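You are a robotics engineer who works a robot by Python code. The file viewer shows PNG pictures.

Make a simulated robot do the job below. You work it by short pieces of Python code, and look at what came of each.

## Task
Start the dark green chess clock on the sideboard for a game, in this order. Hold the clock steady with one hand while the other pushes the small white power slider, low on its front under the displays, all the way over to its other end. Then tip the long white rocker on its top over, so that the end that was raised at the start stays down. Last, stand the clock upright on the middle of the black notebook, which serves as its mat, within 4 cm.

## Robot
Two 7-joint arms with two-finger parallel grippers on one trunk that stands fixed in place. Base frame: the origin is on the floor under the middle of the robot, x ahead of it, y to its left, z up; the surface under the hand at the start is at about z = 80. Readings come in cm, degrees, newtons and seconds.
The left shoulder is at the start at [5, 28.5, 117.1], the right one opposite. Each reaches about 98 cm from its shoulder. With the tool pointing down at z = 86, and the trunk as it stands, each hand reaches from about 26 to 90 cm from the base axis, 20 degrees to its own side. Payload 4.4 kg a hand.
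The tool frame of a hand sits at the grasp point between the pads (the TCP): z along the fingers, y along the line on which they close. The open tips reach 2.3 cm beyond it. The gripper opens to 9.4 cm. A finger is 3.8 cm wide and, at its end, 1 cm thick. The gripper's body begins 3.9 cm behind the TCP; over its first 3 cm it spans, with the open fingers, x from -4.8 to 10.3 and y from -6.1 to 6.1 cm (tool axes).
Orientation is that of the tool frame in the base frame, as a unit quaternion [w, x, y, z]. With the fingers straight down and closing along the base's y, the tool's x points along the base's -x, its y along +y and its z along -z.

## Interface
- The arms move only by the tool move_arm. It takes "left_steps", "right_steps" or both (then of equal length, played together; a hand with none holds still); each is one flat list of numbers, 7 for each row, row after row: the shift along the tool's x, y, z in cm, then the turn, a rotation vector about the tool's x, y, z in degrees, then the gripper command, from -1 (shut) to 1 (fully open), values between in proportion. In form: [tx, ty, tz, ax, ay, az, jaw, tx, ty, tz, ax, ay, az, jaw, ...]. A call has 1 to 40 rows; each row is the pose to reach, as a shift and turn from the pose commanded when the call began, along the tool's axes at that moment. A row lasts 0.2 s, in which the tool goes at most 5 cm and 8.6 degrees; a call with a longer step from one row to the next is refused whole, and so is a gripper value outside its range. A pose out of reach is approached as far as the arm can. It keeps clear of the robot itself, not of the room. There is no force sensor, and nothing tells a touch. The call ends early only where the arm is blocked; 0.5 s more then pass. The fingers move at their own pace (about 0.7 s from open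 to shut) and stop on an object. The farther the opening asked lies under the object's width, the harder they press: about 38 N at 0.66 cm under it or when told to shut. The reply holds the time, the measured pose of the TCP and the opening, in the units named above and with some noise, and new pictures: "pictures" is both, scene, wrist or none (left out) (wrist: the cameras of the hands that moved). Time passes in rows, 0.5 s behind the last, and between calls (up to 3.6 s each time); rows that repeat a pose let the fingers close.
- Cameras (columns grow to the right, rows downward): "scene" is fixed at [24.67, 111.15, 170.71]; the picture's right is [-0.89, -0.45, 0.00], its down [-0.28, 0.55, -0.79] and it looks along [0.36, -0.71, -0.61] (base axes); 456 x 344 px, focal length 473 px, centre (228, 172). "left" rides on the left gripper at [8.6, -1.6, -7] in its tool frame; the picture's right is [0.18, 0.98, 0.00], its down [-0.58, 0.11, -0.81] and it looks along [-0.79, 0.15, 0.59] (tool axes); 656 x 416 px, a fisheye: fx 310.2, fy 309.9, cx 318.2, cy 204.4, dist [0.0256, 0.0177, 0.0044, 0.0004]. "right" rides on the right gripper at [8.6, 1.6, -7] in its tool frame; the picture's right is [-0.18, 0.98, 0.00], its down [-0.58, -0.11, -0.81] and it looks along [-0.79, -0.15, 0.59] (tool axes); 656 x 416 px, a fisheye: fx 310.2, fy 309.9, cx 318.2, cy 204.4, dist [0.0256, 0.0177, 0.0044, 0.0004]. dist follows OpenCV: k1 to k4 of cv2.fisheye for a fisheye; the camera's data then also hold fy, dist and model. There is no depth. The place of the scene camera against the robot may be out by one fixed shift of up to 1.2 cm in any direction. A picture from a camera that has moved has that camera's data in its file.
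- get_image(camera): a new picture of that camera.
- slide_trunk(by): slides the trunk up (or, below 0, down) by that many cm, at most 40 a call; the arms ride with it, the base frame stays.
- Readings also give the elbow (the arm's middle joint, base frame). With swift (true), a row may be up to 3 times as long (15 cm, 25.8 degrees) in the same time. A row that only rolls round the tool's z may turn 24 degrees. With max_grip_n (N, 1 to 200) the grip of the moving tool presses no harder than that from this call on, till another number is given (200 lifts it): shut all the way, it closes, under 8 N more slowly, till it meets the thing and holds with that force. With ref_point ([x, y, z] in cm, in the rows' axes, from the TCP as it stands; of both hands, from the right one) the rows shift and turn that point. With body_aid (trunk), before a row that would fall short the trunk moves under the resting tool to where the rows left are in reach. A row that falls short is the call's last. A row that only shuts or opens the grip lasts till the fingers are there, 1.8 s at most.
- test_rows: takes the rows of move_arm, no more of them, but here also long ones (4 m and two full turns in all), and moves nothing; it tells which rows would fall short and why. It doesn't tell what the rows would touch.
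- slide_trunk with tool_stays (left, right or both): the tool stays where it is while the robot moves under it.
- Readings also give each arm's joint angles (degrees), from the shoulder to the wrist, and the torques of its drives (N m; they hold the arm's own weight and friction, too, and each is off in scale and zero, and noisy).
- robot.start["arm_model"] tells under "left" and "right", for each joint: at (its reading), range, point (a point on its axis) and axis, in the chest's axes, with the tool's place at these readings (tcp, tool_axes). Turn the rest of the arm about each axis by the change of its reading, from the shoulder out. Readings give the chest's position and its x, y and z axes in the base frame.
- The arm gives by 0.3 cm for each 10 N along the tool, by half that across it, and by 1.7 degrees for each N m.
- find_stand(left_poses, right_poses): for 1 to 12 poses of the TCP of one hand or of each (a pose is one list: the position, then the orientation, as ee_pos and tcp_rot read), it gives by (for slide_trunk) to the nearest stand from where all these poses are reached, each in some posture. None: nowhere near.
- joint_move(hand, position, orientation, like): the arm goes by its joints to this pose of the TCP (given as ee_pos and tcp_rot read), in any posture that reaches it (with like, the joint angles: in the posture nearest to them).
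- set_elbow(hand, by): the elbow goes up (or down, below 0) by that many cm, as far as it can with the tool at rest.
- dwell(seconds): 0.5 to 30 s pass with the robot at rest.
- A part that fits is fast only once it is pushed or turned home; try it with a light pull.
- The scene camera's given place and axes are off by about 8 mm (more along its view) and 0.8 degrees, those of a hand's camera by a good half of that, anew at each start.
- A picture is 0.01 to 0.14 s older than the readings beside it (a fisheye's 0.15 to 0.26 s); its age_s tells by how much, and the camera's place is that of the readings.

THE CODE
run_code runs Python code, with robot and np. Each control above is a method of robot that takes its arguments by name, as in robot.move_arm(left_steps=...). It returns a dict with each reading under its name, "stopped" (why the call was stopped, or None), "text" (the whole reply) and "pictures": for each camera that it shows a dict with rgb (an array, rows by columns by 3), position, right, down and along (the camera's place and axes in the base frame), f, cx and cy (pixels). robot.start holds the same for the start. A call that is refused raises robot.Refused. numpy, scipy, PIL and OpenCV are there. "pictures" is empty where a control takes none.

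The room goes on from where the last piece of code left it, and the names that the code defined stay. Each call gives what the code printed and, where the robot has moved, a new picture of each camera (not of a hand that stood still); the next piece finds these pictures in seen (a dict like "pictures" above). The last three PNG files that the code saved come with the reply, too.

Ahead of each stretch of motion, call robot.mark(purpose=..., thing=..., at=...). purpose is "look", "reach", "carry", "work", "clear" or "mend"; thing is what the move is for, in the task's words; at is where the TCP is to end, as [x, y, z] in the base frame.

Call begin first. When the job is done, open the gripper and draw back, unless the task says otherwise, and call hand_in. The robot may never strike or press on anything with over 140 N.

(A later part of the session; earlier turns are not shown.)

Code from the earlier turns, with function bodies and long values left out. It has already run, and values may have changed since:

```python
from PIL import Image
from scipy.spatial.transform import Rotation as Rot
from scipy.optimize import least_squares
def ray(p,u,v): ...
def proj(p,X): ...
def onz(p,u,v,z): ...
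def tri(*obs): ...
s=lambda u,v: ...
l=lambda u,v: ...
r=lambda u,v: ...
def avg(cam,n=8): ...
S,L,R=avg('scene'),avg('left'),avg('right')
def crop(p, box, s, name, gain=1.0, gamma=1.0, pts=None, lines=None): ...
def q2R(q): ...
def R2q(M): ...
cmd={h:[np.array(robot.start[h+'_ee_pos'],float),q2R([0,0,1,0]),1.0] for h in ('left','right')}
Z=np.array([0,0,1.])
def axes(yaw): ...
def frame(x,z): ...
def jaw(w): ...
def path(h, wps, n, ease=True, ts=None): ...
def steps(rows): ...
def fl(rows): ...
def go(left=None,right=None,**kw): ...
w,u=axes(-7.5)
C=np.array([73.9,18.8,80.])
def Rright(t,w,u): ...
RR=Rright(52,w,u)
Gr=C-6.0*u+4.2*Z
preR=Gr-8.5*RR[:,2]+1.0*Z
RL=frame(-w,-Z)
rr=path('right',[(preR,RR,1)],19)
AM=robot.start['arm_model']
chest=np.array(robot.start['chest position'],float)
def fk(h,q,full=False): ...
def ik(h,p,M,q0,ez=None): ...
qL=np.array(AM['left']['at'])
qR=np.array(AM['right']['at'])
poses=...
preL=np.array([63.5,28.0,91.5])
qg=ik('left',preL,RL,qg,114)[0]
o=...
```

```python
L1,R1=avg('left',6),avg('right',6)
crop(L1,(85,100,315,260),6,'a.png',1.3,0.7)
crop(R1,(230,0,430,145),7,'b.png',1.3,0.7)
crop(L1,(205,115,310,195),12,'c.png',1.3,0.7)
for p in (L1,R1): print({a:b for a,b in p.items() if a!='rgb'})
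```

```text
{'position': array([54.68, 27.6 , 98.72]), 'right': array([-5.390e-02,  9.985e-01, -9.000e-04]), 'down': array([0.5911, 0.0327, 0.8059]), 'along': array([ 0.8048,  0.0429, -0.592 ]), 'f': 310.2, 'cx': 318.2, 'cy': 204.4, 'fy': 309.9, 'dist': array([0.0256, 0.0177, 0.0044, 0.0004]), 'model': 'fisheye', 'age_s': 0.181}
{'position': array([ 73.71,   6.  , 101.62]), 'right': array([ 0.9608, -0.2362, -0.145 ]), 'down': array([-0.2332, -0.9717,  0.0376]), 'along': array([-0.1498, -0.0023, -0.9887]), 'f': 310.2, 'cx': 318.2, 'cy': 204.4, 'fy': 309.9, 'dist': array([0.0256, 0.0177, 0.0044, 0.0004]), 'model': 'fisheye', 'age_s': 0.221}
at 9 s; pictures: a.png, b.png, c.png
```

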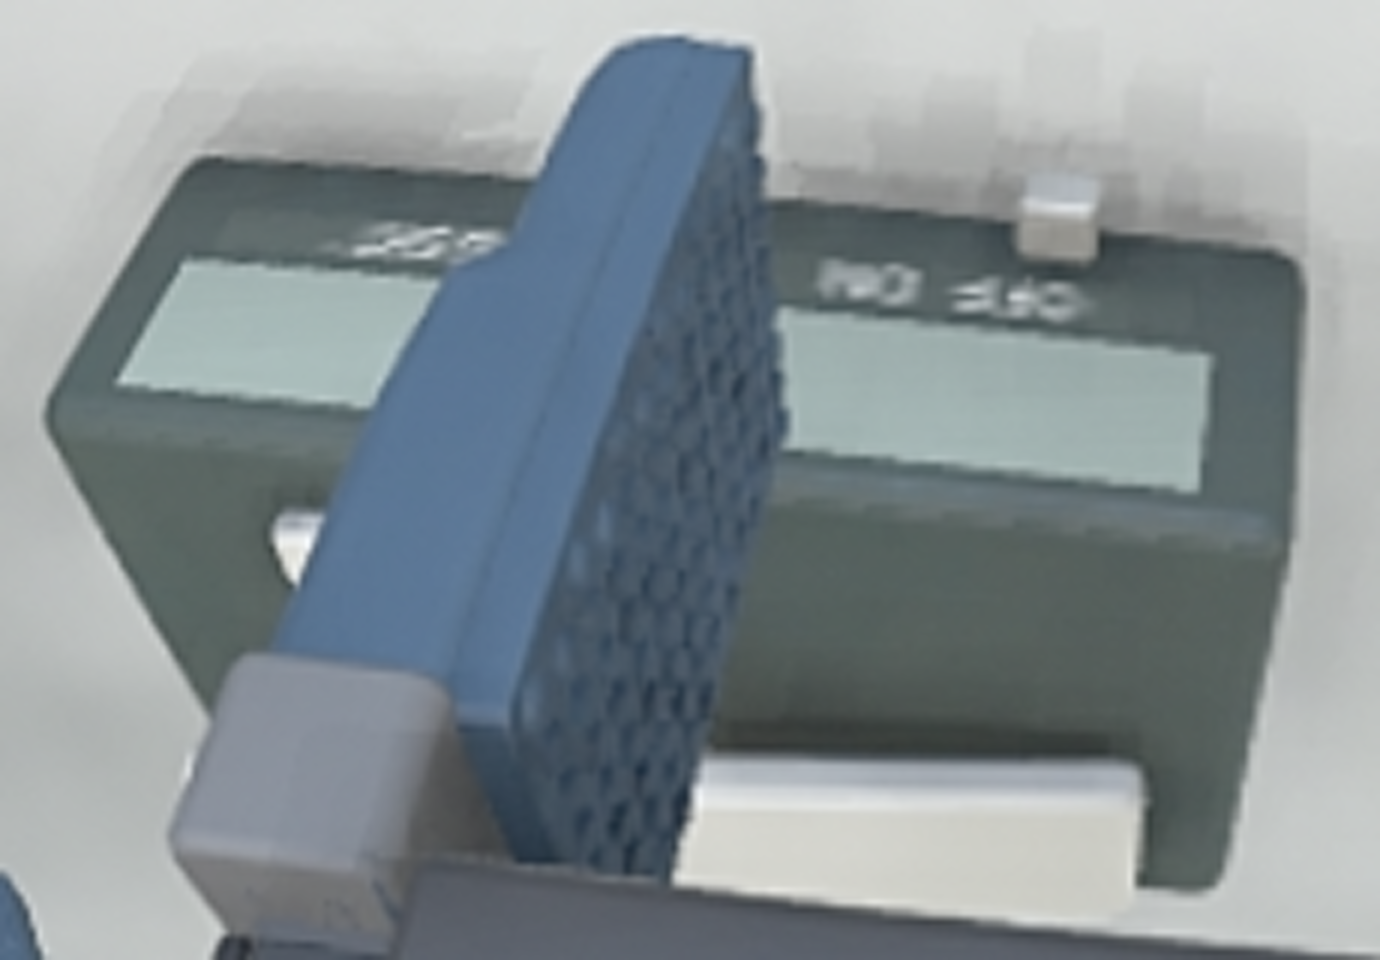

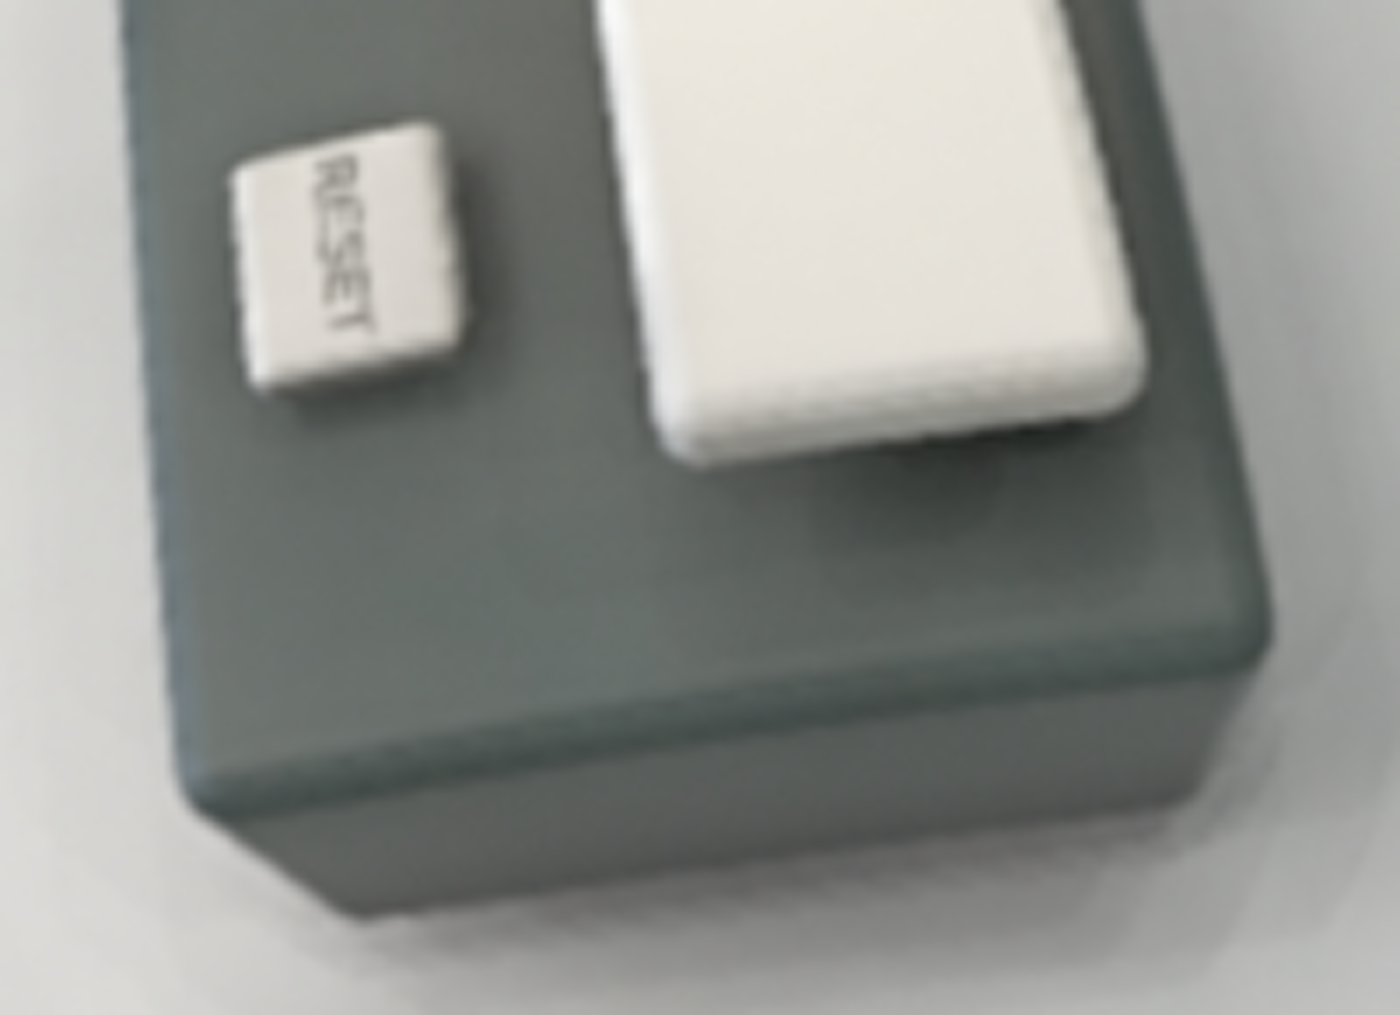

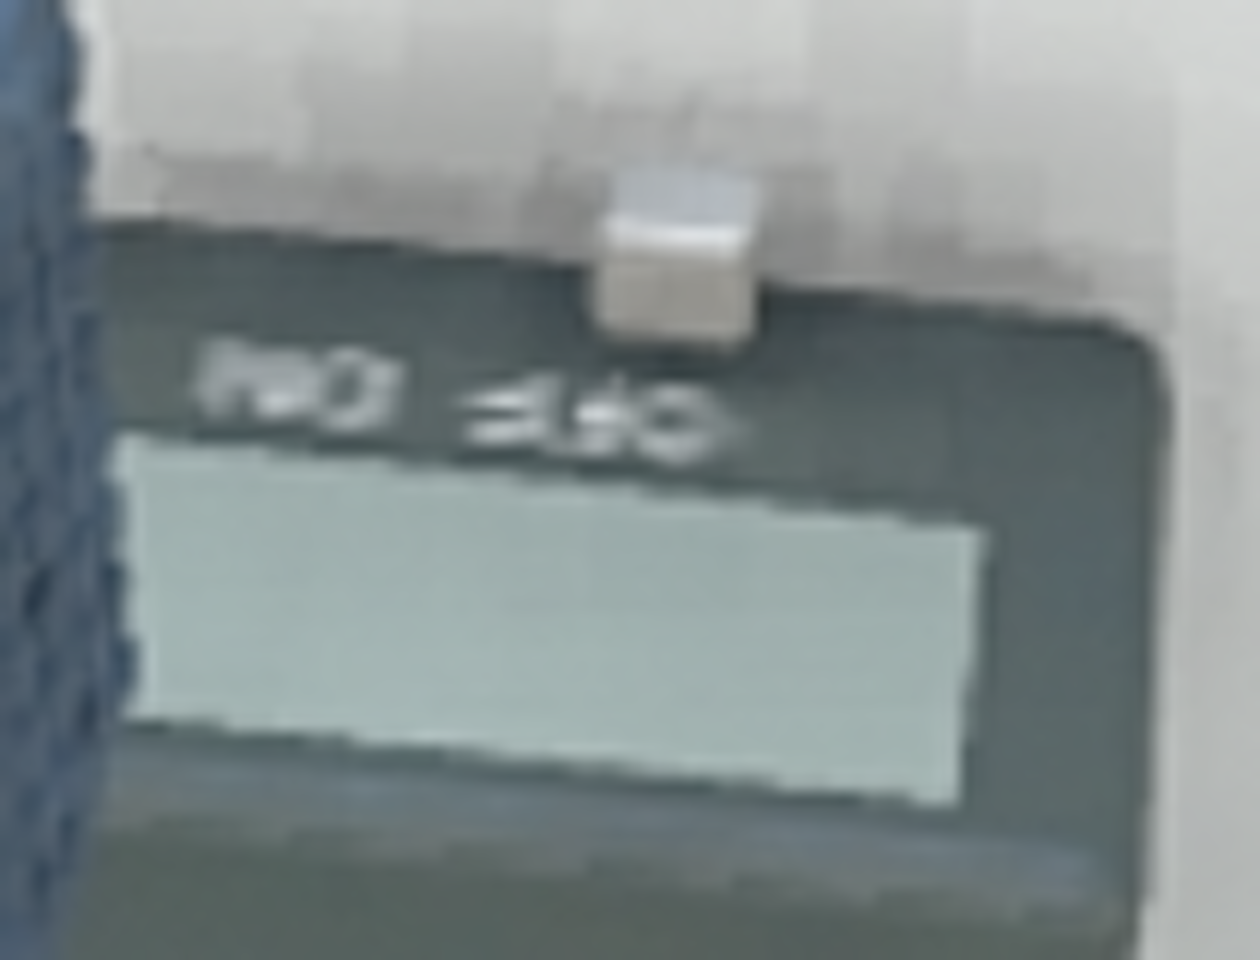

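```python
def toolcam(h,p):
    q=dict(p); P,M=cmd[h][0],cmd[h][1]
    return q
oL=o
TL=(np.array(o['left_ee_pos']),q2R(o['left_tcp_rot'])); TR=(np.array(o['right_ee_pos']),q2R(o['right_tcp_rot']))
def intool(p,T):
    q=dict(p); q['position']=T[1].T@(p['position']-T[0])
    for k in ('right','down','along'): q[k]=T[1].T@p[k]
    return q
Lt,Rt=intool(L1,TL),intool(R1,TR)
for p in (Lt,Rt): print([p[k].round(3) for k in ('position','right','down','along')])
def padlines(wd):
    ls=[]
    for sg in (-1,1):
        y=sg*wd/2
        ls+=[([1.9,y,2.3],[-1.9,y,2.3]),([1.9,y,2.3],[1.9,y,-2.3]),([-1.9,y,2.3],[-1.9,y,-2.3]),([1.9,y,2.3],[1.9,y+sg,2.3])]
    return ls
def two(p,b1,b2,s,name,**k):
    crop(p,b1,s,'t1.png',**k); crop(p,b2,s,'t2.png',**k)
    a,b=Image.open('t1.png'),Image.open('t2.png'); im=Image.new('RGB',(a.width+b.width,max(a.height,b.height))); im.paste(a,(0,0)); im.paste(b,(a.width,0)); im.save(name)
    import os; os.remove('t1.png'); os.remove('t2.png')
two(Lt,(130,95,230,265),(400,125,500,295),7,'a.png',gain=1.5,gamma=0.7,lines=padlines(9.4))
two(Rt,(145,110,245,280),(425,75,525,245),7,'b.png',gain=1.5,gamma=0.7,lines=padlines(9.4))
```

```text
[array([ 8.687, -1.59 , -7.15 ]), array([0.183, 0.983, 0.001]), array([-0.582,  0.109, -0.806]), array([-0.792,  0.147,  0.592])]
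[array([ 8.678,  1.697, -6.855]), array([-0.185,  0.983, -0.001]), array([-0.582, -0.111, -0.806]), array([-0.792, -0.149,  0.592])]
at 9 s; pictures: a.png, b.png
```

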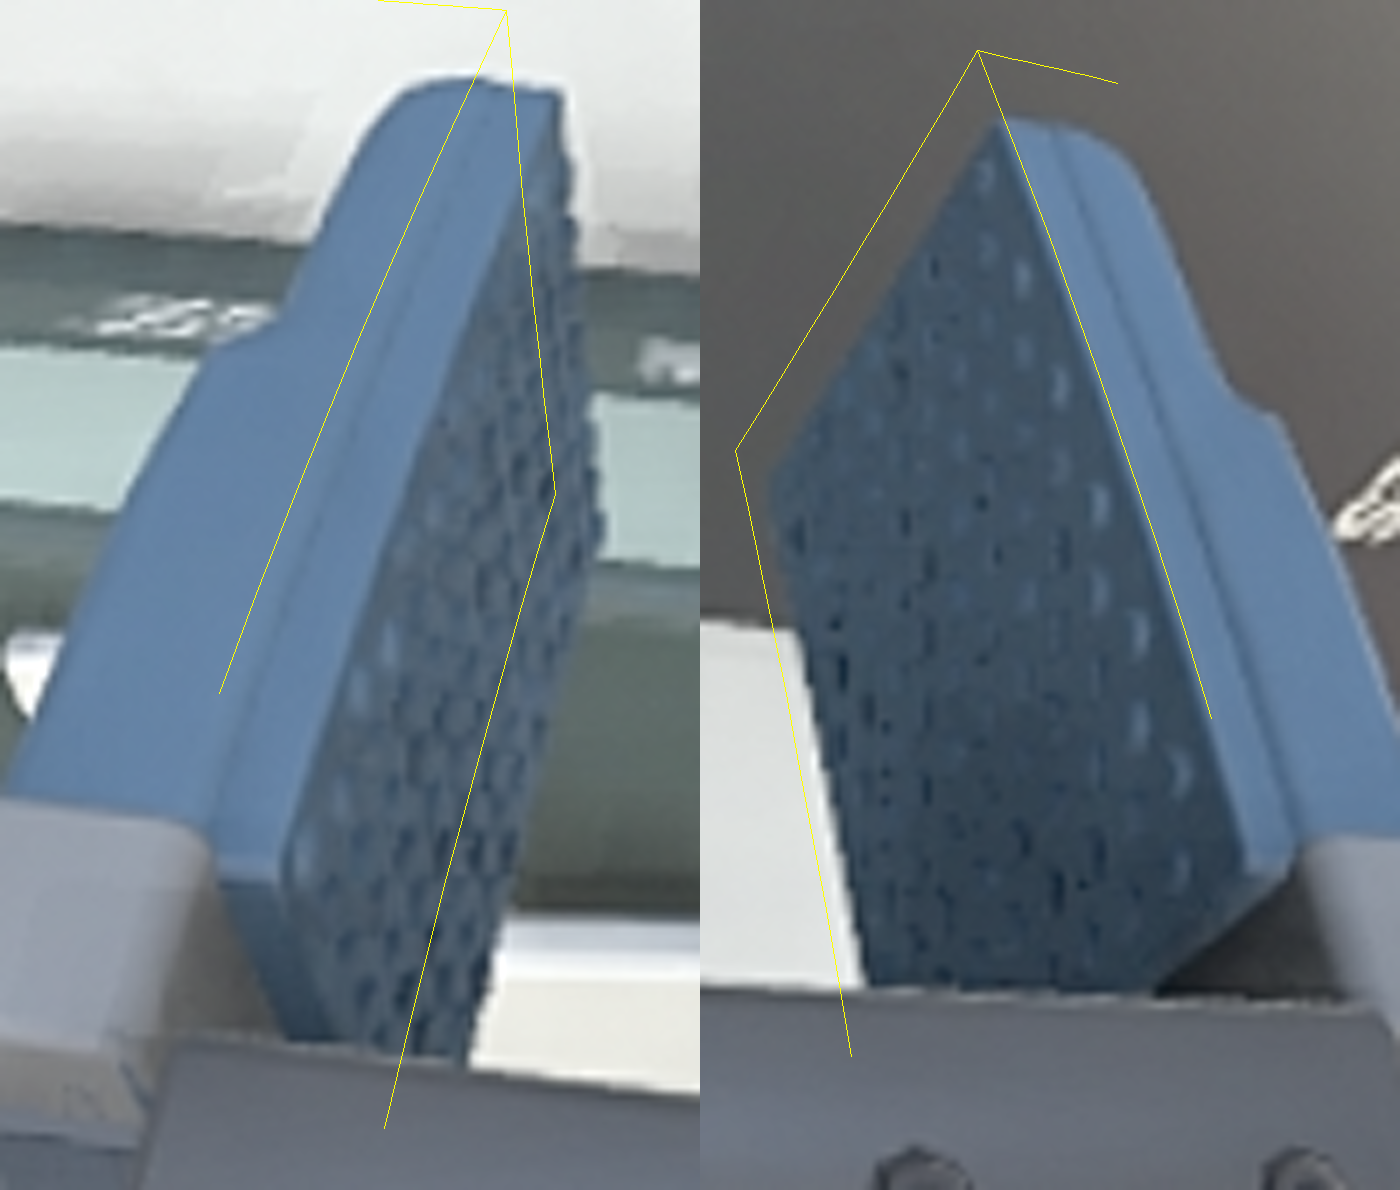

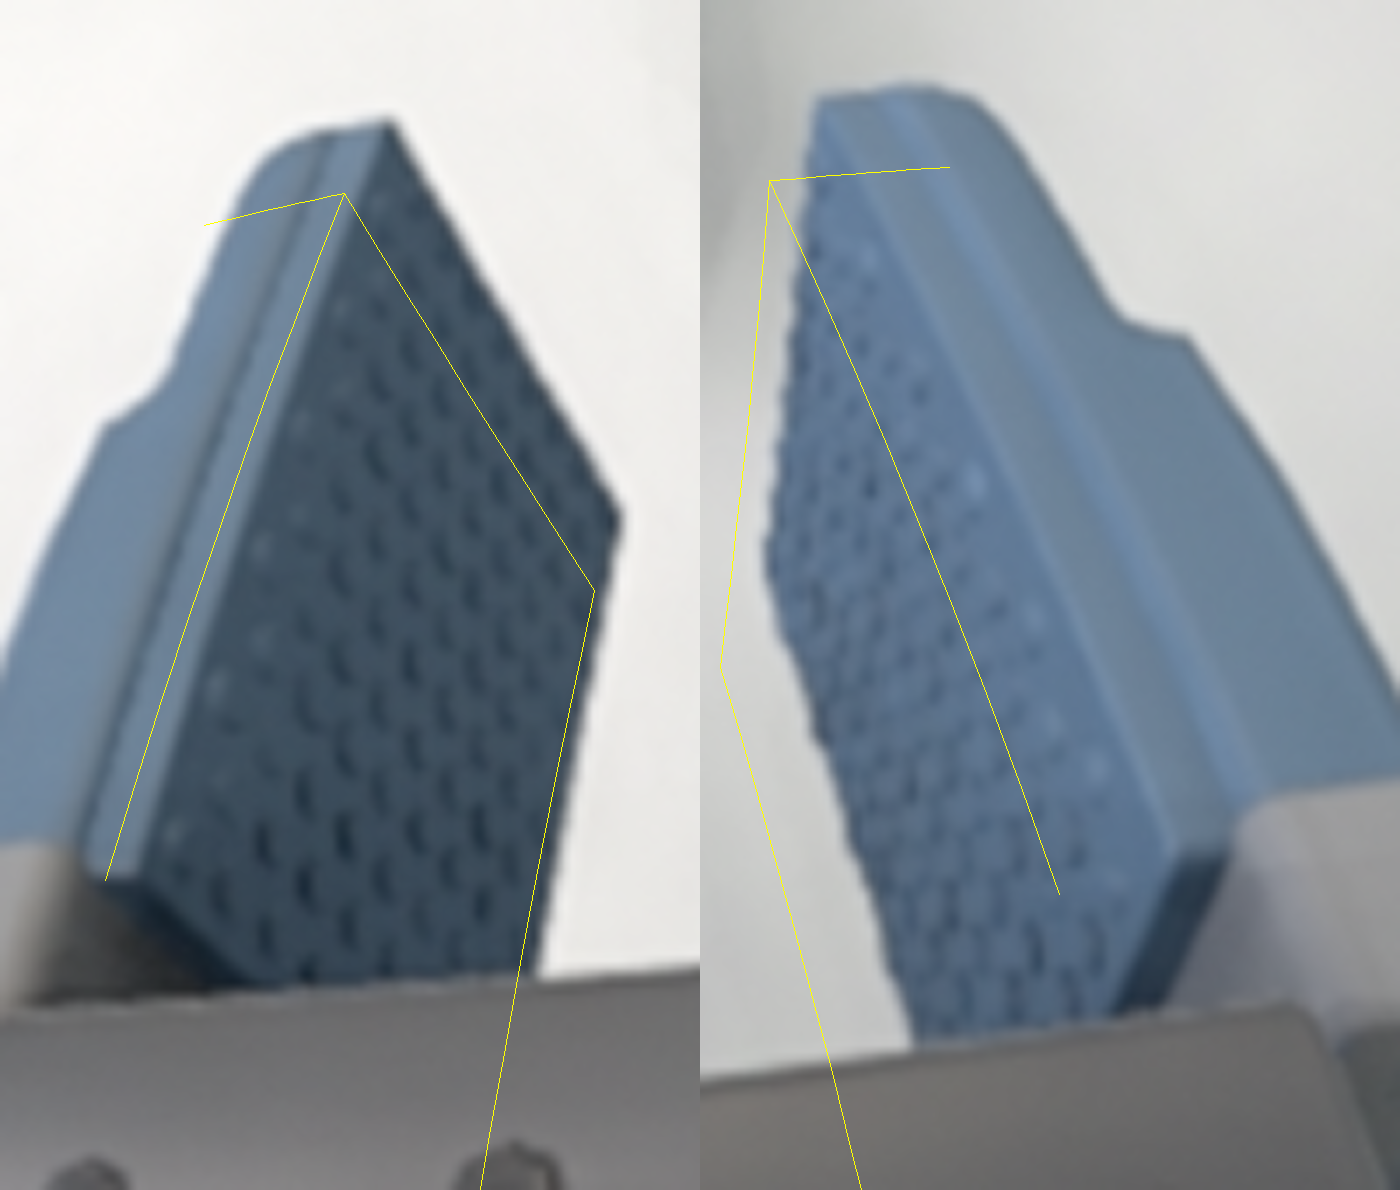

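```python
def px(box,s): return lambda pts:[(box[0]+a/s-.5,box[1]+b/s-.5) for a,b in pts]
fS=px((185,158),14); fL=px((150,80),11); fR=px((460,0),9); fL1=px((85,100),6); fR1=px((230,0),7); fK=px((205,115),12)
Lt['position']=np.array([8.65,-1.62,-7.05]); Rt['position']=np.array([8.65,1.62,-7.05])
V={'S':(S,'scene'),'L':(L,'left'),'R':(R,'right'),'L1':(L1,'left'),'R1':(R1,'right'),'Lt':(Lt,'left'),'Rt':(Rt,'right')}
def corr(p,c):
    B=np.column_stack([p['right'],p['down'],p['along']]); U_,_,Vt=np.linalg.svd(B); B=U_@Vt
    q=dict(p); q['position']=p['position']+B@c[:3]; B2=B@Rot.from_rotvec(np.radians(c[3:])).as_matrix()
    q['right'],q['down'],q['along']=B2.T; return q
sil={'S':fS([(142,600),(144,680),(250,778),(420,852),(540,850),(720,668),(860,530),(926,420),(928,340),(860,262),(770,222),(180,512)]),
 'L':fL([(140,195),(300,122),(500,165),(700,205),(1000,252),(1062,370),(1030,520),(990,720),(935,803),(102,400),(115,580)]),
 'R':fR([(175,60),(130,250),(98,400),(140,505),(270,596),(760,650),(900,666),(1030,585),(1100,152),(980,84)]),
 'L1':fL1([(150,222),(80,345),(280,160),(480,177),(850,209),(1200,245),(1303,340),(1295,490),(1265,680),(1235,830),(1180,890),(90,500),(180,660)]),
 'R1':fR1([(118,50),(135,350),(165,690),(270,862),(450,908),(800,858),(1120,813),(1230,735),(1250,500),(1200,270),(1150,50)])}
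par=dict(cx=73.9,cy=18.8,yaw=-7.5,z0=80.,a=4.2,b=7.8,H=5.,r=.4, d1=.5,d2=6.7,dz0=2.3,dz1=4.3,
  rw=2.0,ra=1.7,rb=6.5,rz=1.2,rt=.35,rang=6.,rr=.25, sw=-2.3,su=-4.3,sa=.9,sh=.5, ku=5.,ka=.5,kp=1.,kz0=.6,kz1=1.4,
  zr=-2.8,xs=3.,zs=-4.5,y1=2.,y2=3.8,fx=1.9)
names=list(par); x0=np.r_[[par[k] for k in names],np.zeros(18)]
def sdist(o,d,c,M,hs,r):
    # signed miss distance of a ray from a rounded box
    o=M.T@(o-c); d=M.T@d; h=np.array(hs)-r; t0=-o@d
    lo,hi=t0-12,t0+12
    for _ in range(4):
        t=np.linspace(lo,hi,25); q=np.abs(o+np.outer(t,d))-h
        f=np.linalg.norm(np.maximum(q,0),axis=1)+np.minimum(q.max(1),0)-r
        i=f.argmin(); lo,hi=t[max(i-1,0)],t[min(i+1,24)]
    return f[i]/t[i]
rsil={'R1':fR1([(600,40),(645,360),(800,452),(1050,420),(1120,230),(1065,30)]),'L1':fL1([(800,757),(1080,760),(1142,840)]),
  'R':fR([(500,400),(950,453),(1020,570),(850,643),(500,626),(372,500)]),'L':fL([(200,562),(820,630),(918,720),(140,620)]),'S':fS([(450,268),(290,420),(280,535),(440,478),(620,283)])}
def unpack(x):
    g=dict(zip(names,x)); cc=dict(zip(('scene','left','right'),x[len(names):].reshape(3,6))); return g,cc
def model(g):
    w,u=axes(g['yaw']); B=np.column_stack([w,u,Z]); c=np.array([g['cx'],g['cy'],g['z0']]); return c,B
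def ptobs(g):
    c,B=model(g); W=lambda a,b,z:c+B@np.array([a,b,z]); f=-g['a']; ob=[]
    def add(v,X,uv,sg=1.): ob.append((v,np.array(X,float),np.array(uv),sg))
    d1,d2,z0,z1=g['d1'],g['d2'],g['dz0'],g['dz1']
    for v,ff,lst in (('L1',fL1,[((-d2,z0),(184,258)),((-d2,z1),(116,384)),((d2,z0),(1212,354)),((d2,z1),(1199,493))]),
                     ('L',fL,[((-d2,z0),(212,176)),((-d2,z1),(162,255)),((d2,z0),(997,322)),((d2,z1),(980,410)),((-d1,z0),(566,236)),((d1,z0),(628,250))]),
                     ('S',fS,[((d2,z1),(530,703)),((d2,z0),(533,786)),((d1,z1),(713,524)),((d1,z0),(716,610)),((-d1,z1),(742,496)),((-d1,z0),(745,582)),((-d2,z1),(911,330)),((-d2,z0),(910,410))]),
                     ('R',fR,[((-d2,z1),(385,40)),((-d1,z1),(762,100)),((d1,z1),(815,113)),((d2,z1),(1128,183))])):
        for (b,z),uv in lst: add(v,W(f,b,z),ff([uv])[0],0.5 if v=='L1' else 0.7)
    sa=g['sa']; zt=g['H']+g['sh']
    for (i,j),uv in (((-1,1),(230,168)),((1,1),(436,120)),((-1,-1),(252,384)),((1,-1),(462,338))): add('R1',W(g['sw']+i*sa,g['su']+j*sa,zt),fR1([uv])[0],1.2)
    add('R',W(g['sw'],g['su'],zt),fR([(592,236)])[0],.7); add('S',W(g['sw'],g['su'],zt),fS([(738,338)])[0],.7)
    ku,ka,kp=g['ku'],g['ka'],g['kp']
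    for X,uv in (((f,ku-ka,g['kz1']),(592,338)),((f,ku+ka,g['kz1']),(752,348)),((f-kp,ku-ka,g['kz1']),(602,228)),((f-kp,ku+ka,g['kz1']),(756,238)),((f-kp,ku-ka,g['kz0']),(612,160)),((f-kp,ku+ka,g['kz0']),(760,170))): add('L1',W(*X),fK([uv])[0],.7)
    add('L',W(f,ku,g['kz1']),fL([(893,250)])[0],.7); add('L',W(f-kp,ku,g['kz1']),fL([(903,208)])[0],.7); add('S',W(f-kp/2,ku,(g['kz0']+g['kz1'])/2),fS([(615,803)])[0],.8)
    fx=g['fx']; a1=px((130,95),7); a2=px((300,125),7); b1=px((145,110),7); b2=px((325,75),7)
    for v,ff,sg,uvs in (('Lt',a1,-1,[(560,90),(606,530),(280,876)]),('Lt',a2,1,[(1000,118),(768,485),(1248,876)]),('Rt',b1,-1,[(392,118),(625,512),(138,876)]),('Rt',b2,1,[(815,97),(764,550),(1177,850)])):
        for X,uv in zip(([fx,sg*4.7,2.3],[-fx,sg*4.7,2.3],[fx,sg*4.7,g['zr']]),ff(uvs)): add(v,X,uv,.7)
    for v,uvs in (('Lt',[(176,280),(254,289),(433,298),(487,297)]),('Rt',[(156,283),(217,283),(413,267),(493,255)])):
        for y,uv in zip((-g['y2'],-g['y1'],g['y1'],g['y2']),uvs): add(v,[g['xs'],y,g['zs']],np.array(uv)-.3,1.)
    return ob
extra=[]
def res(x,verbose=False):
    g,cc=unpack(x); cams={k:corr(p,cc[h]) for k,(p,h) in V.items()}; c,B=model(g); e=[]
    for v,pts in sil.items():
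        r_=[sdist(*ray(cams[v],*uv),c+Z*g['H']/2,B,(g['a'],g['b'],g['H']/2),g['r'])*cams[v]['f']/.6 for uv in pts]; e+=r_
        if verbose: print('sil',v,np.round(r_,1))
    Br=B@Rot.from_rotvec([-np.radians(g['rang']),0,0]).as_matrix()
    for v,pts in rsil.items():
        r_=[sdist(*ray(cams[v],*uv),c+B@[g['rw'],0,g['H']+g['rz']],Br,(g['ra'],g['rb'],g['rt']),g['rr'])*cams[v]['f']/.9 for uv in pts]; e+=r_
        if verbose: print('rock',v,np.round(r_,1))
    for v,X,uv,sg in ptobs(g)+[q for f_ in extra for q in f_(g)]:
        d=(proj(cams[v],X)-uv)/sg; e+=list(d)
        if verbose and np.abs(d).max()>1.5: print('pt',v,uv.round(),d.round(1))
    e+=list(cc['scene']/[.7,.7,.9,.6,.6,.6])+list(cc['left']/[.3,.3,.3,.35,.35,.35])+list(cc['right']/[.3,.3,.3,.35,.35,.35])
    e+=[(g['fx']-1.9)/.03,(g['r']-.4)/.1,(g['rr']-.25)/.08,(g['rt']-.35)/.1]
    return np.array(e)
sol=least_squares(res,x0,loss='soft_l1',f_scale=1.5,diff_step=None,x_scale=1.0,max_nfev=40)
g,cc=unpack(sol.x); res(sol.x,True)
sd=np.sqrt(np.diag(np.linalg.inv(sol.jac.T@sol.jac)))
print({k:(round(g[k],2),round(s_,2)) for k,s_ in zip(names,sd)}); print({k:v.round(2) for k,v in cc.items()})
```

```text
sil S [ 0.4  0.8  0.7  0.1 -0.1 -0.3 -0.1  0.1  0.1  0.   0.4  0.1]
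sil L [-0.  -0.  -1.1 -1.5  0.3 -0.7 -1.3 -0.9 -0.4  0.1  0.2]
sil R [-0.   0.4 -0.1 -0.6  0.2  0.5  0.1  0.7 -0.5 -0.3]
sil L1 [-0.1 -0.7  0.7 -0.1 -0.3  0.1  0.2  0.2  0.6  0.7  0.3 -1.  -1. ]
sil R1 [ 0.3  0.9  0.3 -1.1  0.1  0.8 -0.2  0.7 -0.3 -0.5 -0.1]
rock R1 [-0.  -0.  -0.1  0.   0.3 -0.4]
rock L1 [-0.2  0.2 -0. ]
rock R [ 0.6 -0.5  0.   0.2  0.4  0.1]
rock L [-0.   0.1  0.9 -0.3]
rock S [-0.9 -0.2 -0.2 -0.  -0.2]
pt R [502.   4.] [ 1.6 -0. ]
pt Rt [434. 153.] [-0.4  4.4]
{'cx': (np.float64(74.02), np.float64(0.02)), 'cy': (np.float64(18.58), np.float64(0.02)), 'yaw': (np.float64(-7.19), np.float64(0.15)), 'z0': (np.float64(80.52), np.float64(0.05)), 'a': (np.float64(4.41), np.float64(0.02)), 'b': (np.float64(7.91), np.float64(0.02)), 'H': (np.float64(5.03), np.float64(0.08)), 'r': (np.float64(0.47), np.float64(0.08)), 'd1': (np.float64(0.51), np.float64(0.06)), 'd2': (np.float64(6.79), np.float64(0.02)), 'dz0': (np.float64(2.22), np.float64(0.06)), 'dz1': (np.float64(4.44), np.float64(0.06)), 'rw': (np.float64(1.68), np.float64(0.03)), 'ra': (np.float64(1.7), np.float64(0.03)), 'rb': (np.float64(6.62), np.float64(0.06)), 'rz': (np.float64(1.26), np.float64(0.09)), 'rt': (np.float64(0.33), np.float64(0.07)), 'rang': (np.float64(6.0), np.float64(0.67)), 'rr': (np.float64(0.26), np.float64(0.08)), 'sw': (np.float64(-2.35), np.float64(0.05)), 'su': (np.float64(-3.55), np.float64(0.09)), 'sa': (np.float64(0.93), np.float64(0.04)), 'sh': (np.float64(0.55), np.float64(0.14)), 'ku': (np.float64(4.68), np.float64(0.03)), 'ka': (np.float64(0.48), np.float64(0.02)), 'kp': (np.float64(0.93), np.float64(0.07)), 'kz0': (np.float64(0.24), np.float64(0.12)), 'kz1': (np.float64(0.88), np.float64(0.08)), 'zr': (np.float64(-2.76), np.float64(0.02)), 'xs': (np.float64(2.6), np.float64(0.06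)), 'zs': (np.float64(-4.73), np.float64(0.03)), 'y1': (np.float64(2.11), np.float64(0.02)), 'y2': (np.float64(3.84), np.float64(0.04)), 'fx': (np.float64(1.81), np.float64(0.02))}
{'scene': array([-0.08, -0.28,  1.51,  0.22, -0.36,  0.15]), 'left': array([-0.18, -0.22, -0.33,  0.02, -0.23,  0.06]), 'right': array([-0.32,  0.38,  0.18,  0.21,  0.38,  0.5 ])}
at 9 s; pictures: none, as the robot has not moved
```

```python
_pt=ptobs
def ptobs(g):
    ob=_pt(g); out=[]
    for v,X,uv,sg in ob:
        if (v=='Rt' and X[0]<0 and X[1]>0) or (v=='Lt' and X[0]<0 and X[1]<0): sg=np.array([.7,4.])
        out.append((v,X,uv,sg))
    return out
sol=least_squares(res,sol.x,loss='soft_l1',f_scale=1.5,max_nfev=25)
g,cc=unpack(sol.x)
print({k:round(float(g[k]),2) for k in names}); print({k:v.round(2) for k,v in cc.items()})
def toolpose(p,h):
    t=Lt if h=='left' else Rt
    on=lambda q:(lambda s:s[0]@s[2])(np.linalg.svd(np.column_stack([q['right'],q['down'],q['along']])))
    M=on(p)@on(t).T
    return p['position']-M@t['position'],M
off={}
for h,p in (('left',L1),('right',R1)):
    P,M=toolpose(p,h); off[h]=P-cmd[h][0]; print(h,P.round(2),off[h].round(2))
c,B=model(g); w,u=B[:,0],B[:,1]
W=lambda a,b,z:c+B@np.array([a,b,z])
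RR=Rright(52,w,u); RL=frame(-w,-Z)
Gr=W(0,-6.3,3.8)
nearR=Gr-5.1*RR[:,2]
overK=W(-g['a']-1.9-0.7,g['ku']+0.0,2.3+2.6)
rr=path('right',[(nearR-off['right'],RR,1)],7); rl=path('left',[(overK-off['left'],RL,jaw(2.3))],7)
print(nearR,overK,steps(rr),steps(rl))
robot.mark(purpose='reach',thing='dark green chess clock and its power slider',at=[float(x) for x in nearR.round(1)])
o=go(left=rl,right=rr,pictures='none')
```

```text
{'cx': 74.01, 'cy': 18.58, 'yaw': -7.17, 'z0': 80.51, 'a': 4.41, 'b': 7.91, 'H': 5.03, 'r': 0.47, 'd1': 0.51, 'd2': 6.79, 'dz0': 2.22, 'dz1': 4.43, 'rw': 1.68, 'ra': 1.7, 'rb': 6.61, 'rz': 1.26, 'rt': 0.33, 'rang': 6.06, 'rr': 0.26, 'sw': -2.35, 'su': -3.54, 'sa': 0.93, 'sh': 0.55, 'ku': 4.68, 'ka': 0.48, 'kp': 0.93, 'kz0': 0.24, 'kz1': 0.88, 'zr': -2.76, 'xs': 2.62, 'zs': -4.72, 'y1': 2.11, 'y2': 3.84, 'fx': 1.83}
{'scene': array([-0.07, -0.28,  1.5 ,  0.22, -0.36,  0.15]), 'left': array([-0.18, -0.24, -0.34,  0.  , -0.23,  0.07]), 'right': array([-0.33,  0.35,  0.17,  0.14,  0.42,  0.46])}
left [63.47 28.08 91.67] [-0.03  0.08  0.17]
right [72.14  6.43 90.46] [-0.1   0.22  0.03]
[72.72444971  8.34520527 87.44565279] [67.64175517 24.10299487 85.40577926] (np.float64(0.69), np.float64(0.06)) (np.float64(1.62), np.float64(0.06))
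stopped None t 10.7
left cmd [67.67 24.02 85.24] meas [67.79, 23.84, 84.94] rot err [ 0.11 -0.12  0.17] grip 2.25
  q [78.4, 35.5, -93.8, 81.6, 81.9, -78.4, 40.2] tau [29.5, 0.74, 11.65, 1.77, -0.01, 0.14, 0.06] elbow [39.53, 51.23, 109.64]
right cmd [72.83  8.13 87.42] meas [72.67, 8.14, 87.4] rot err [ 0.12  0.07 -0.01] grip 9.4
  q [63.4, 8.3, -70.3, 60.2, -83.3, 49.5, -49.6] tau [31.85, -2.55, 9.03, 4.6, 0.43, -0.63, 0.07] elbow [42.64, -32.3, 99.08]
at 11 s; pictures: scene, right, left
```

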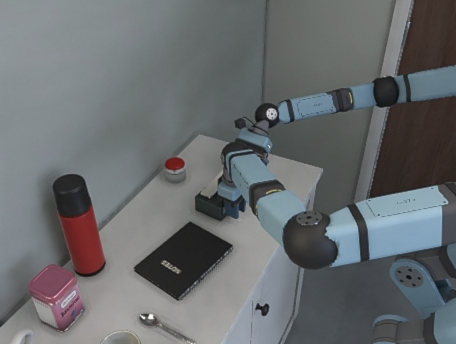

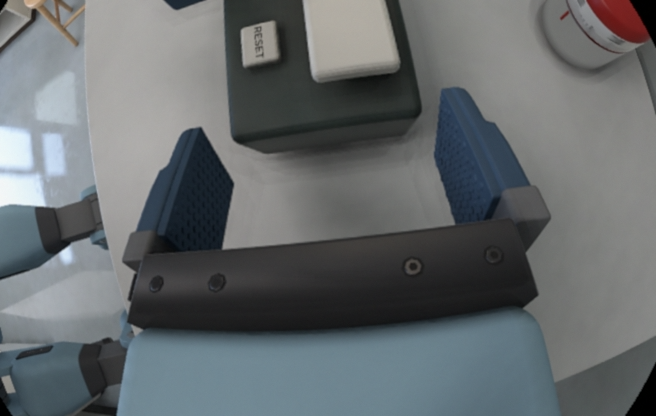

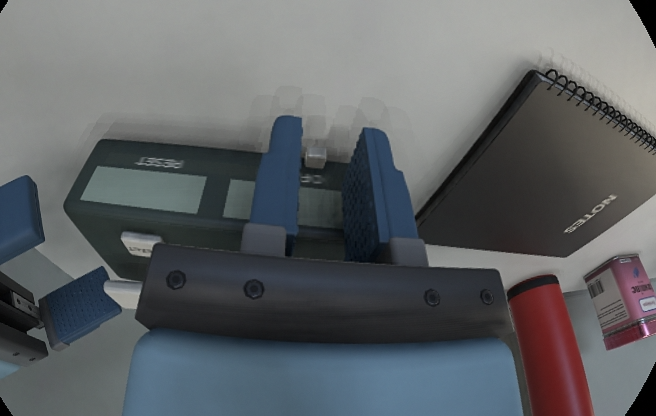

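```python
L2,R2=avg('left',4),avg('right',4)
def boxl(W,a0,a1,b0,b1,z0,z1):
    import itertools
    ls=[]
    for b,z in itertools.product((b0,b1),(z0,z1)): ls.append((W(a0,b,z),W(a1,b,z)))
    for a,z in itertools.product((a0,a1),(z0,z1)): ls.append((W(a,b0,z),W(a,b1,z)))
    for a,b in itertools.product((a0,a1),(b0,b1)): ls.append((W(a,b,z0),W(a,b,z1)))
    return ls
def clocklines(g):
    c,B=model(g); W=lambda a,b,z:c+B@np.array([a,b,z]); f=-g['a']
    return boxl(W,f,-f,-g['b'],g['b'],0,g['H'])+boxl(W,f-g['kp'],f,g['ku']-g['ka'],g['ku']+g['ka'],g['kz0'],g['kz1'])+boxl(W,f,f,g['d1'],g['d2'],g['dz0'],g['dz1'])+boxl(W,f,f,-g['d1'],-g['d2'],g['dz0'],g['dz1'])
crop(corr(L2,cc['left']),(50,105,400,280),4,'a.png',1.3,.7,lines=clocklines(g))
crop(corr(R2,cc['right']),(190,0,470,200),5,'b.png',1.3,.7,lines=clocklines(g))
crop(L2,(270,115,370,215),12,'c.png',1.3,.7)
for h,p in (('left',L2),('right',R2)):
    P,M=toolpose(p,h); print(h,P.round(2),(P-cmd[h][0]).round(2),(B.T@(P-c)).round(2),np.degrees(Rot.from_matrix(M@cmd[h][1].T).as_rotvec()).round(2))
```

```text
left [67.77 24.   85.1 ] [ 0.09 -0.02 -0.13] [-6.87  4.6   4.6 ] [ 0.26 -0.12  0.15]
right [72.68  8.37 87.45] [-0.15  0.25  0.04] [ -0.05 -10.3    6.95] [ 0.11 -0.    0.07]
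at 11 s; pictures: a.png, b.png, c.png
```

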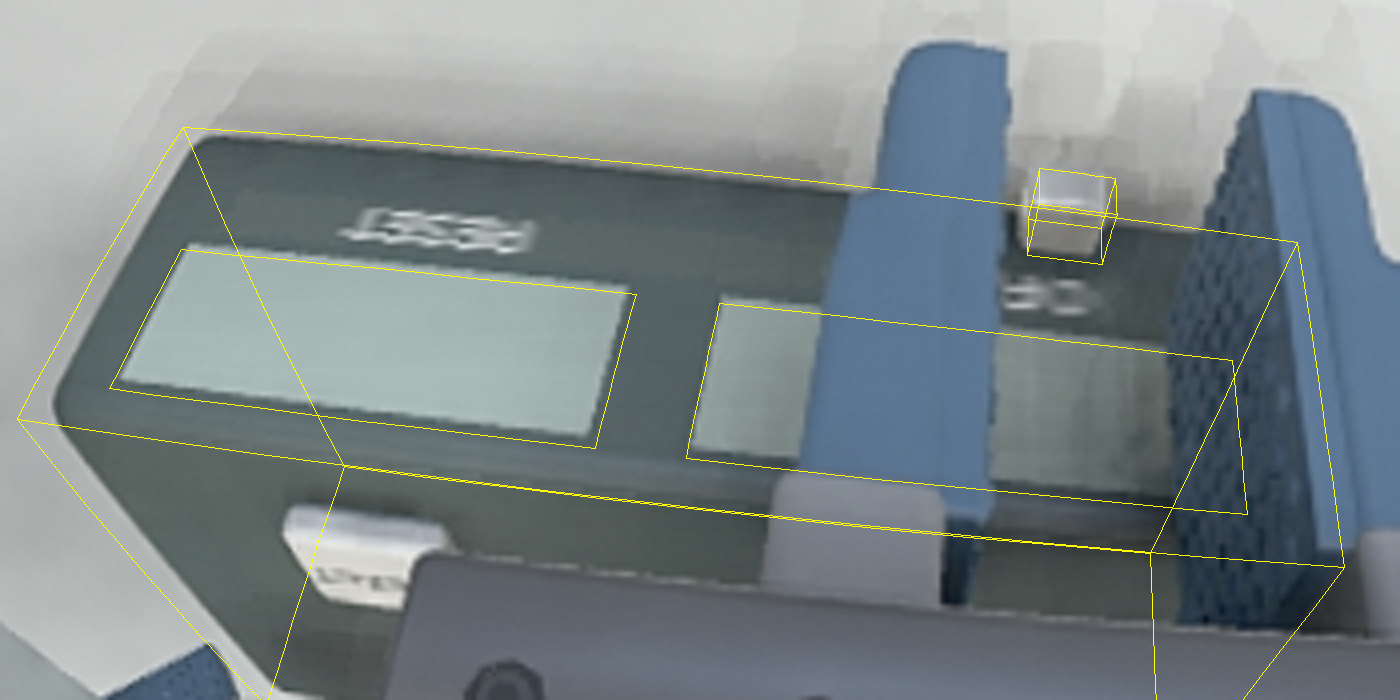

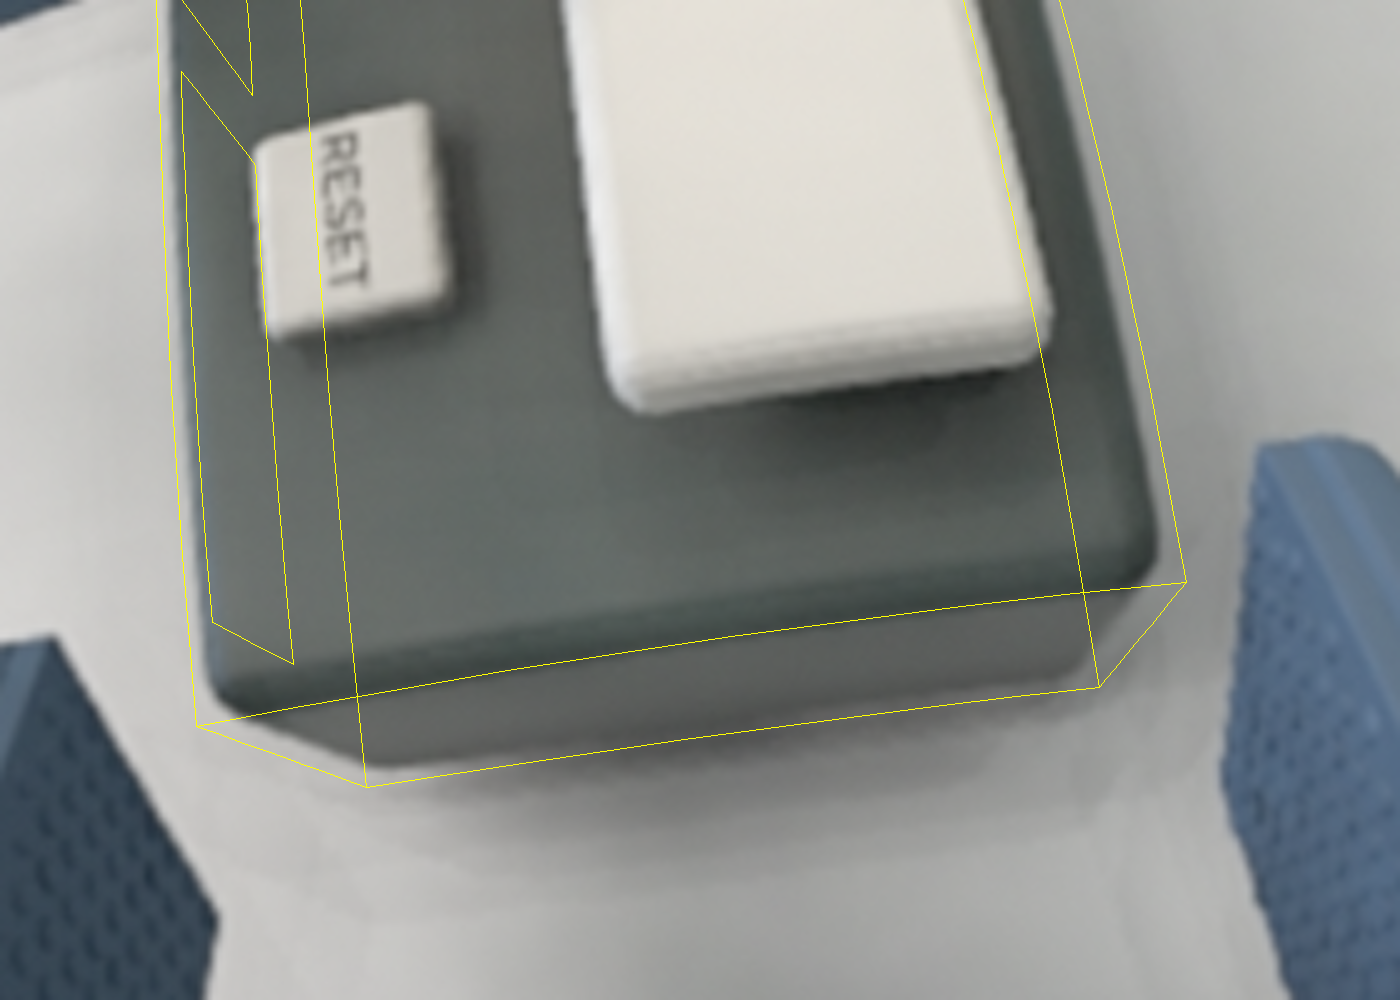

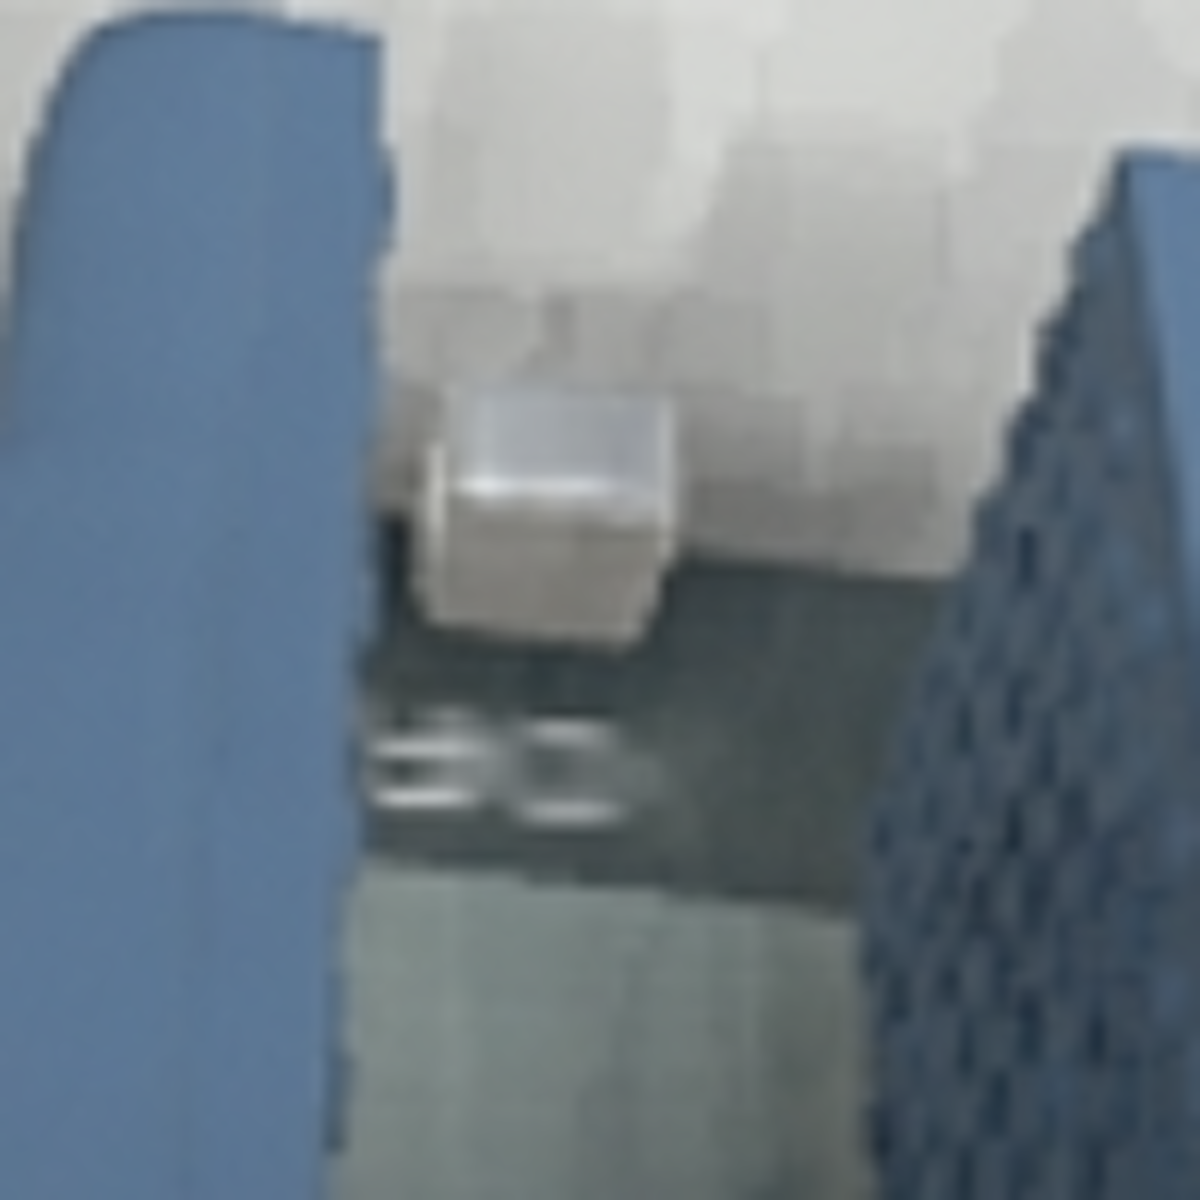

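```python
fL2=px((50,105),4); fR2=px((190,0),5); fK2=px((270,115),12)
V['L2']=(L2,'left'); V['R2']=(R2,'right')
sil['L2']=fL2([(160,195),(80,345),(300,141),(560,160),(800,186),(100,478),(220,632)])+fK2([(800,566)])
sil['R2']=fR2([(169,60),(183,350),(200,620),(300,742),(500,757),(800,717),(1020,690),(1120,632),(1135,410),(1095,200),(1058,40)])
rsil['R2']=fR2([(566,40),(598,320),(760,400),(960,373),(1030,220),(980,40)])
def ex2(g):
    c,B=model(g); W=lambda a,b,z:c+B@np.array([a,b,z]); f=-g['a']; ob=[]
    def add(v,X,uv,sg=1.): ob.append((v,np.array(X,float),np.array(uv),sg))
    d1,d2,z0,z1=g['d1'],g['d2'],g['dz0'],g['dz1']
    for (b,z),uv in [((-d2,z0),(190,243)),((-d2,z1),(119,379)),((-d1,z0),(630,286)),((-d1,z1),(590,435)),((d1,z0),(722,295)),((d1,z1),(692,450))]: add('L2',W(f,b,z),fL2([uv])[0],.5)
    ku,ka,kp=g['ku'],g['ka'],g['kp']
    for X,uv in (((f,ku-ka,g['kz1']),(420,625)),((f,ku+ka,g['kz1']),(645,648)),((f-kp,ku-ka,g['kz1']),(435,488)),((f-kp,ku+ka,g['kz1']),(680,510)),((f-kp,ku+ka,g['kz0']),(680,395))): add('L2',W(*X),fK2([uv])[0],.8)
    sa=g['sa']; zt=g['H']+g['sh']
    for (i,j),uv in (((-1,1),(252,142)),((1,1),(428,98)),((-1,-1),(268,336)),((1,-1),(450,294))): add('R2',W(g['sw']+i*sa,g['su']+j*sa,zt),fR2([uv])[0],1.4)
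    return ob
extra=[ex2]
pv=['L','R','L1','R1','L2','R2']
Vb=dict(V); res0=res
def res2(x,verbose=False):
    n=len(names)+18; d=x[n:].reshape(-1,6)
    for k,dd in zip(pv,d): V[k]=(corr(Vb[k][0],dd),Vb[k][1])
    return np.r_[res0(x[:n],verbose),(d/[.07,.07,.07,.1,.1,.1]).ravel()]
sol2=least_squares(res2,np.r_[sol.x,np.zeros(6*len(pv))],loss='soft_l1',f_scale=1.5,max_nfev=20)
res2(sol2.x,True); g,cc=unpack(sol2.x[:len(names)+18])
print({k:round(float(g[k]),2) for k in names}); print({k:v.round(2) for k,v in cc.items()})
c,B=model(g)
for h,k in (('left','L2'),('right','R2')):
    P,M=toolpose(V[k][0],h); print(h,P.round(2),(P-cmd[h][0]).round(2),(B.T@(P-c)).round(2),np.degrees(Rot.from_matrix(M@cmd[h][1].T).as_rotvec()).round(2))
```

```text
sil S [ 0.4  0.8  0.6  0.  -0.2 -0.4 -0.2  0.1  0.1  0.   0.4 -0.1]
sil L [-0.  -0.3 -1.3 -1.7  0.1 -0.4 -1.  -0.6 -0.5  0.1  0.2]
sil R [-0.2  0.2 -0.4 -0.6  0.2  0.4 -0.1  0.8 -0.4 -0.4]
sil L1 [ 0.4 -0.2  0.4 -0.6 -0.8 -0.4  0.2  0.2  0.6  0.6 -0.1 -0.7 -0.8]
sil R1 [ 0.5  1.   0.3 -1.2 -0.1  0.5 -0.6  0.5 -0.2 -0.5 -0.3]
sil L2 [ 0.2 -1.   0.2  1.2  0.3 -0.9  1.4 -0. ]
sil R2 [ 0.6 -0.3 -0.  -0.9 -0.3  0.5  0.4  1.4 -1.   0.2  0.5]
rock R1 [-0.1 -0.2  0.3  0.3  1.2  0.5]
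rock L1 [-0.   0.1  0.3]
rock R [ 0.7 -0.4  0.1  0.3  0.5  0.3]
rock L [ 0.1  0.1  1.3 -0.3]
rock S [-0.8 -0.1 -0.1 -0.  -0.2]
rock R2 [ 0.1  0.  -0.3 -0.6 -0.2 -1.3]
pt R [502.   4.] [ 1.6 -0.1]
pt Lt [478. 250.] [ 0.2 -1.6]
pt R2 [240.  28.] [-0.8  1.9]
pt R2 [275.  19.] [1.3 1.6]
pt R2 [243.  67.] [-1.7 -1. ]
{'cx': 74.02, 'cy': 18.56, 'yaw': -7.23, 'z0': 80.39, 'a': 4.42, 'b': 7.9, 'H': 5.08, 'r': 0.46, 'd1': 0.58, 'd2': 6.78, 'dz0': 2.26, 'dz1': 4.48, 'rw': 1.66, 'ra': 1.68, 'rb': 6.58, 'rz': 1.29, 'rt': 0.35, 'rang': 6.29, 'rr': 0.26, 'sw': -2.35, 'su': -3.51, 'sa': 0.94, 'sh': 0.54, 'ku': 4.66, 'ka': 0.49, 'kp': 0.87, 'kz0': 0.2, 'kz1': 0.91, 'zr': -2.76, 'xs': 2.61, 'zs': -4.72, 'y1': 2.11, 'y2': 3.84, 'fx': 1.82}
{'scene': array([-0.08, -0.29,  1.42,  0.19, -0.36,  0.16]), 'left': array([-0.17, -0.23, -0.33,  0.05, -0.26,  0.1 ]), 'right': array([-0.3 ,  0.34,  0.17,  0.08,  0.29,  0.43])}
left [67.65 24.05 85.25] [-0.02  0.04  0.02] [-7.02  4.65  4.87] [ 0.25 -0.14  0.15]
right [72.74  8.32 87.44] [-0.09  0.19  0.02] [ 1.000e-02 -1.032e+01  7.050e+00] [ 0.1  -0.    0.08]
at 11 s; pictures: none, as the robot has not moved
```

```python
w,u=B[:,0],B[:,1]
off={'left':np.array([0.0,0.03,0.0]),'right':np.array([-0.10,0.19,0.02])}
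Gr=W(0,-6.35,3.95)
rr=path('right',[(Gr-off['right'],cmd['right'][1],1)],6)
last=rr[-1].copy(); last[6]=-1
rr=np.vstack([rr,rr[-1],last])
print(rr.round(2))
robot.mark(purpose='reach',thing='dark green chess clock',at=[float(x) for x in Gr.round(1)])
o=go(right=rr,pictures='none',max_grip_n=30)
L3,R3=avg('left',4),avg('right',4)
crop(corr(L3,cc['left']),(0,105,400,330),3,'a.png',1.3,.7,lines=clocklines(g))
```

```text
[[ 0.   -0.    0.37  0.    0.    0.    1.  ]
 [ 0.   -0.    1.4   0.    0.    0.    1.  ]
 [ 0.   -0.    2.52  0.    0.    0.    1.  ]
 [ 0.   -0.    3.64  0.    0.    0.    1.  ]
 [ 0.   -0.    4.67  0.    0.    0.    1.  ]
 [ 0.   -0.    5.04  0.    0.    0.    1.  ]
 [ 0.   -0.    5.04  0.    0.    0.    1.  ]
 [ 0.   -0.    5.04  0.    0.    0.   -1.  ]]
stopped None t 12.9
left cmd [67.67 24.02 85.24] meas [67.76, 23.87, 84.96] rot err [ 0.11 -0.12  0.17] grip 2.25
  q [78.4, 35.6, -93.8, 81.7, 81.8, -78.4, 40.2] tau [29.64, 0.61, 11.6, 1.26, 0.07, 0.09, -0.03] elbow [39.53, 51.23, 109.64]
right cmd [73.32 12.07 84.32] meas [73.19, 12.12, 84.33] rot err [ 0.12  0.07 -0.01] grip 8.99
  q [62.5, 1.8, -70.4, 51.2, -82.8, 48.0, -54.0] tau [32.52, -4.35, 8.33, 4.95, 0.71, -0.68, 0.0] elbow [42.77, -28.08, 98.18]
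at 13 s; pictures: scene, right, a.png
```

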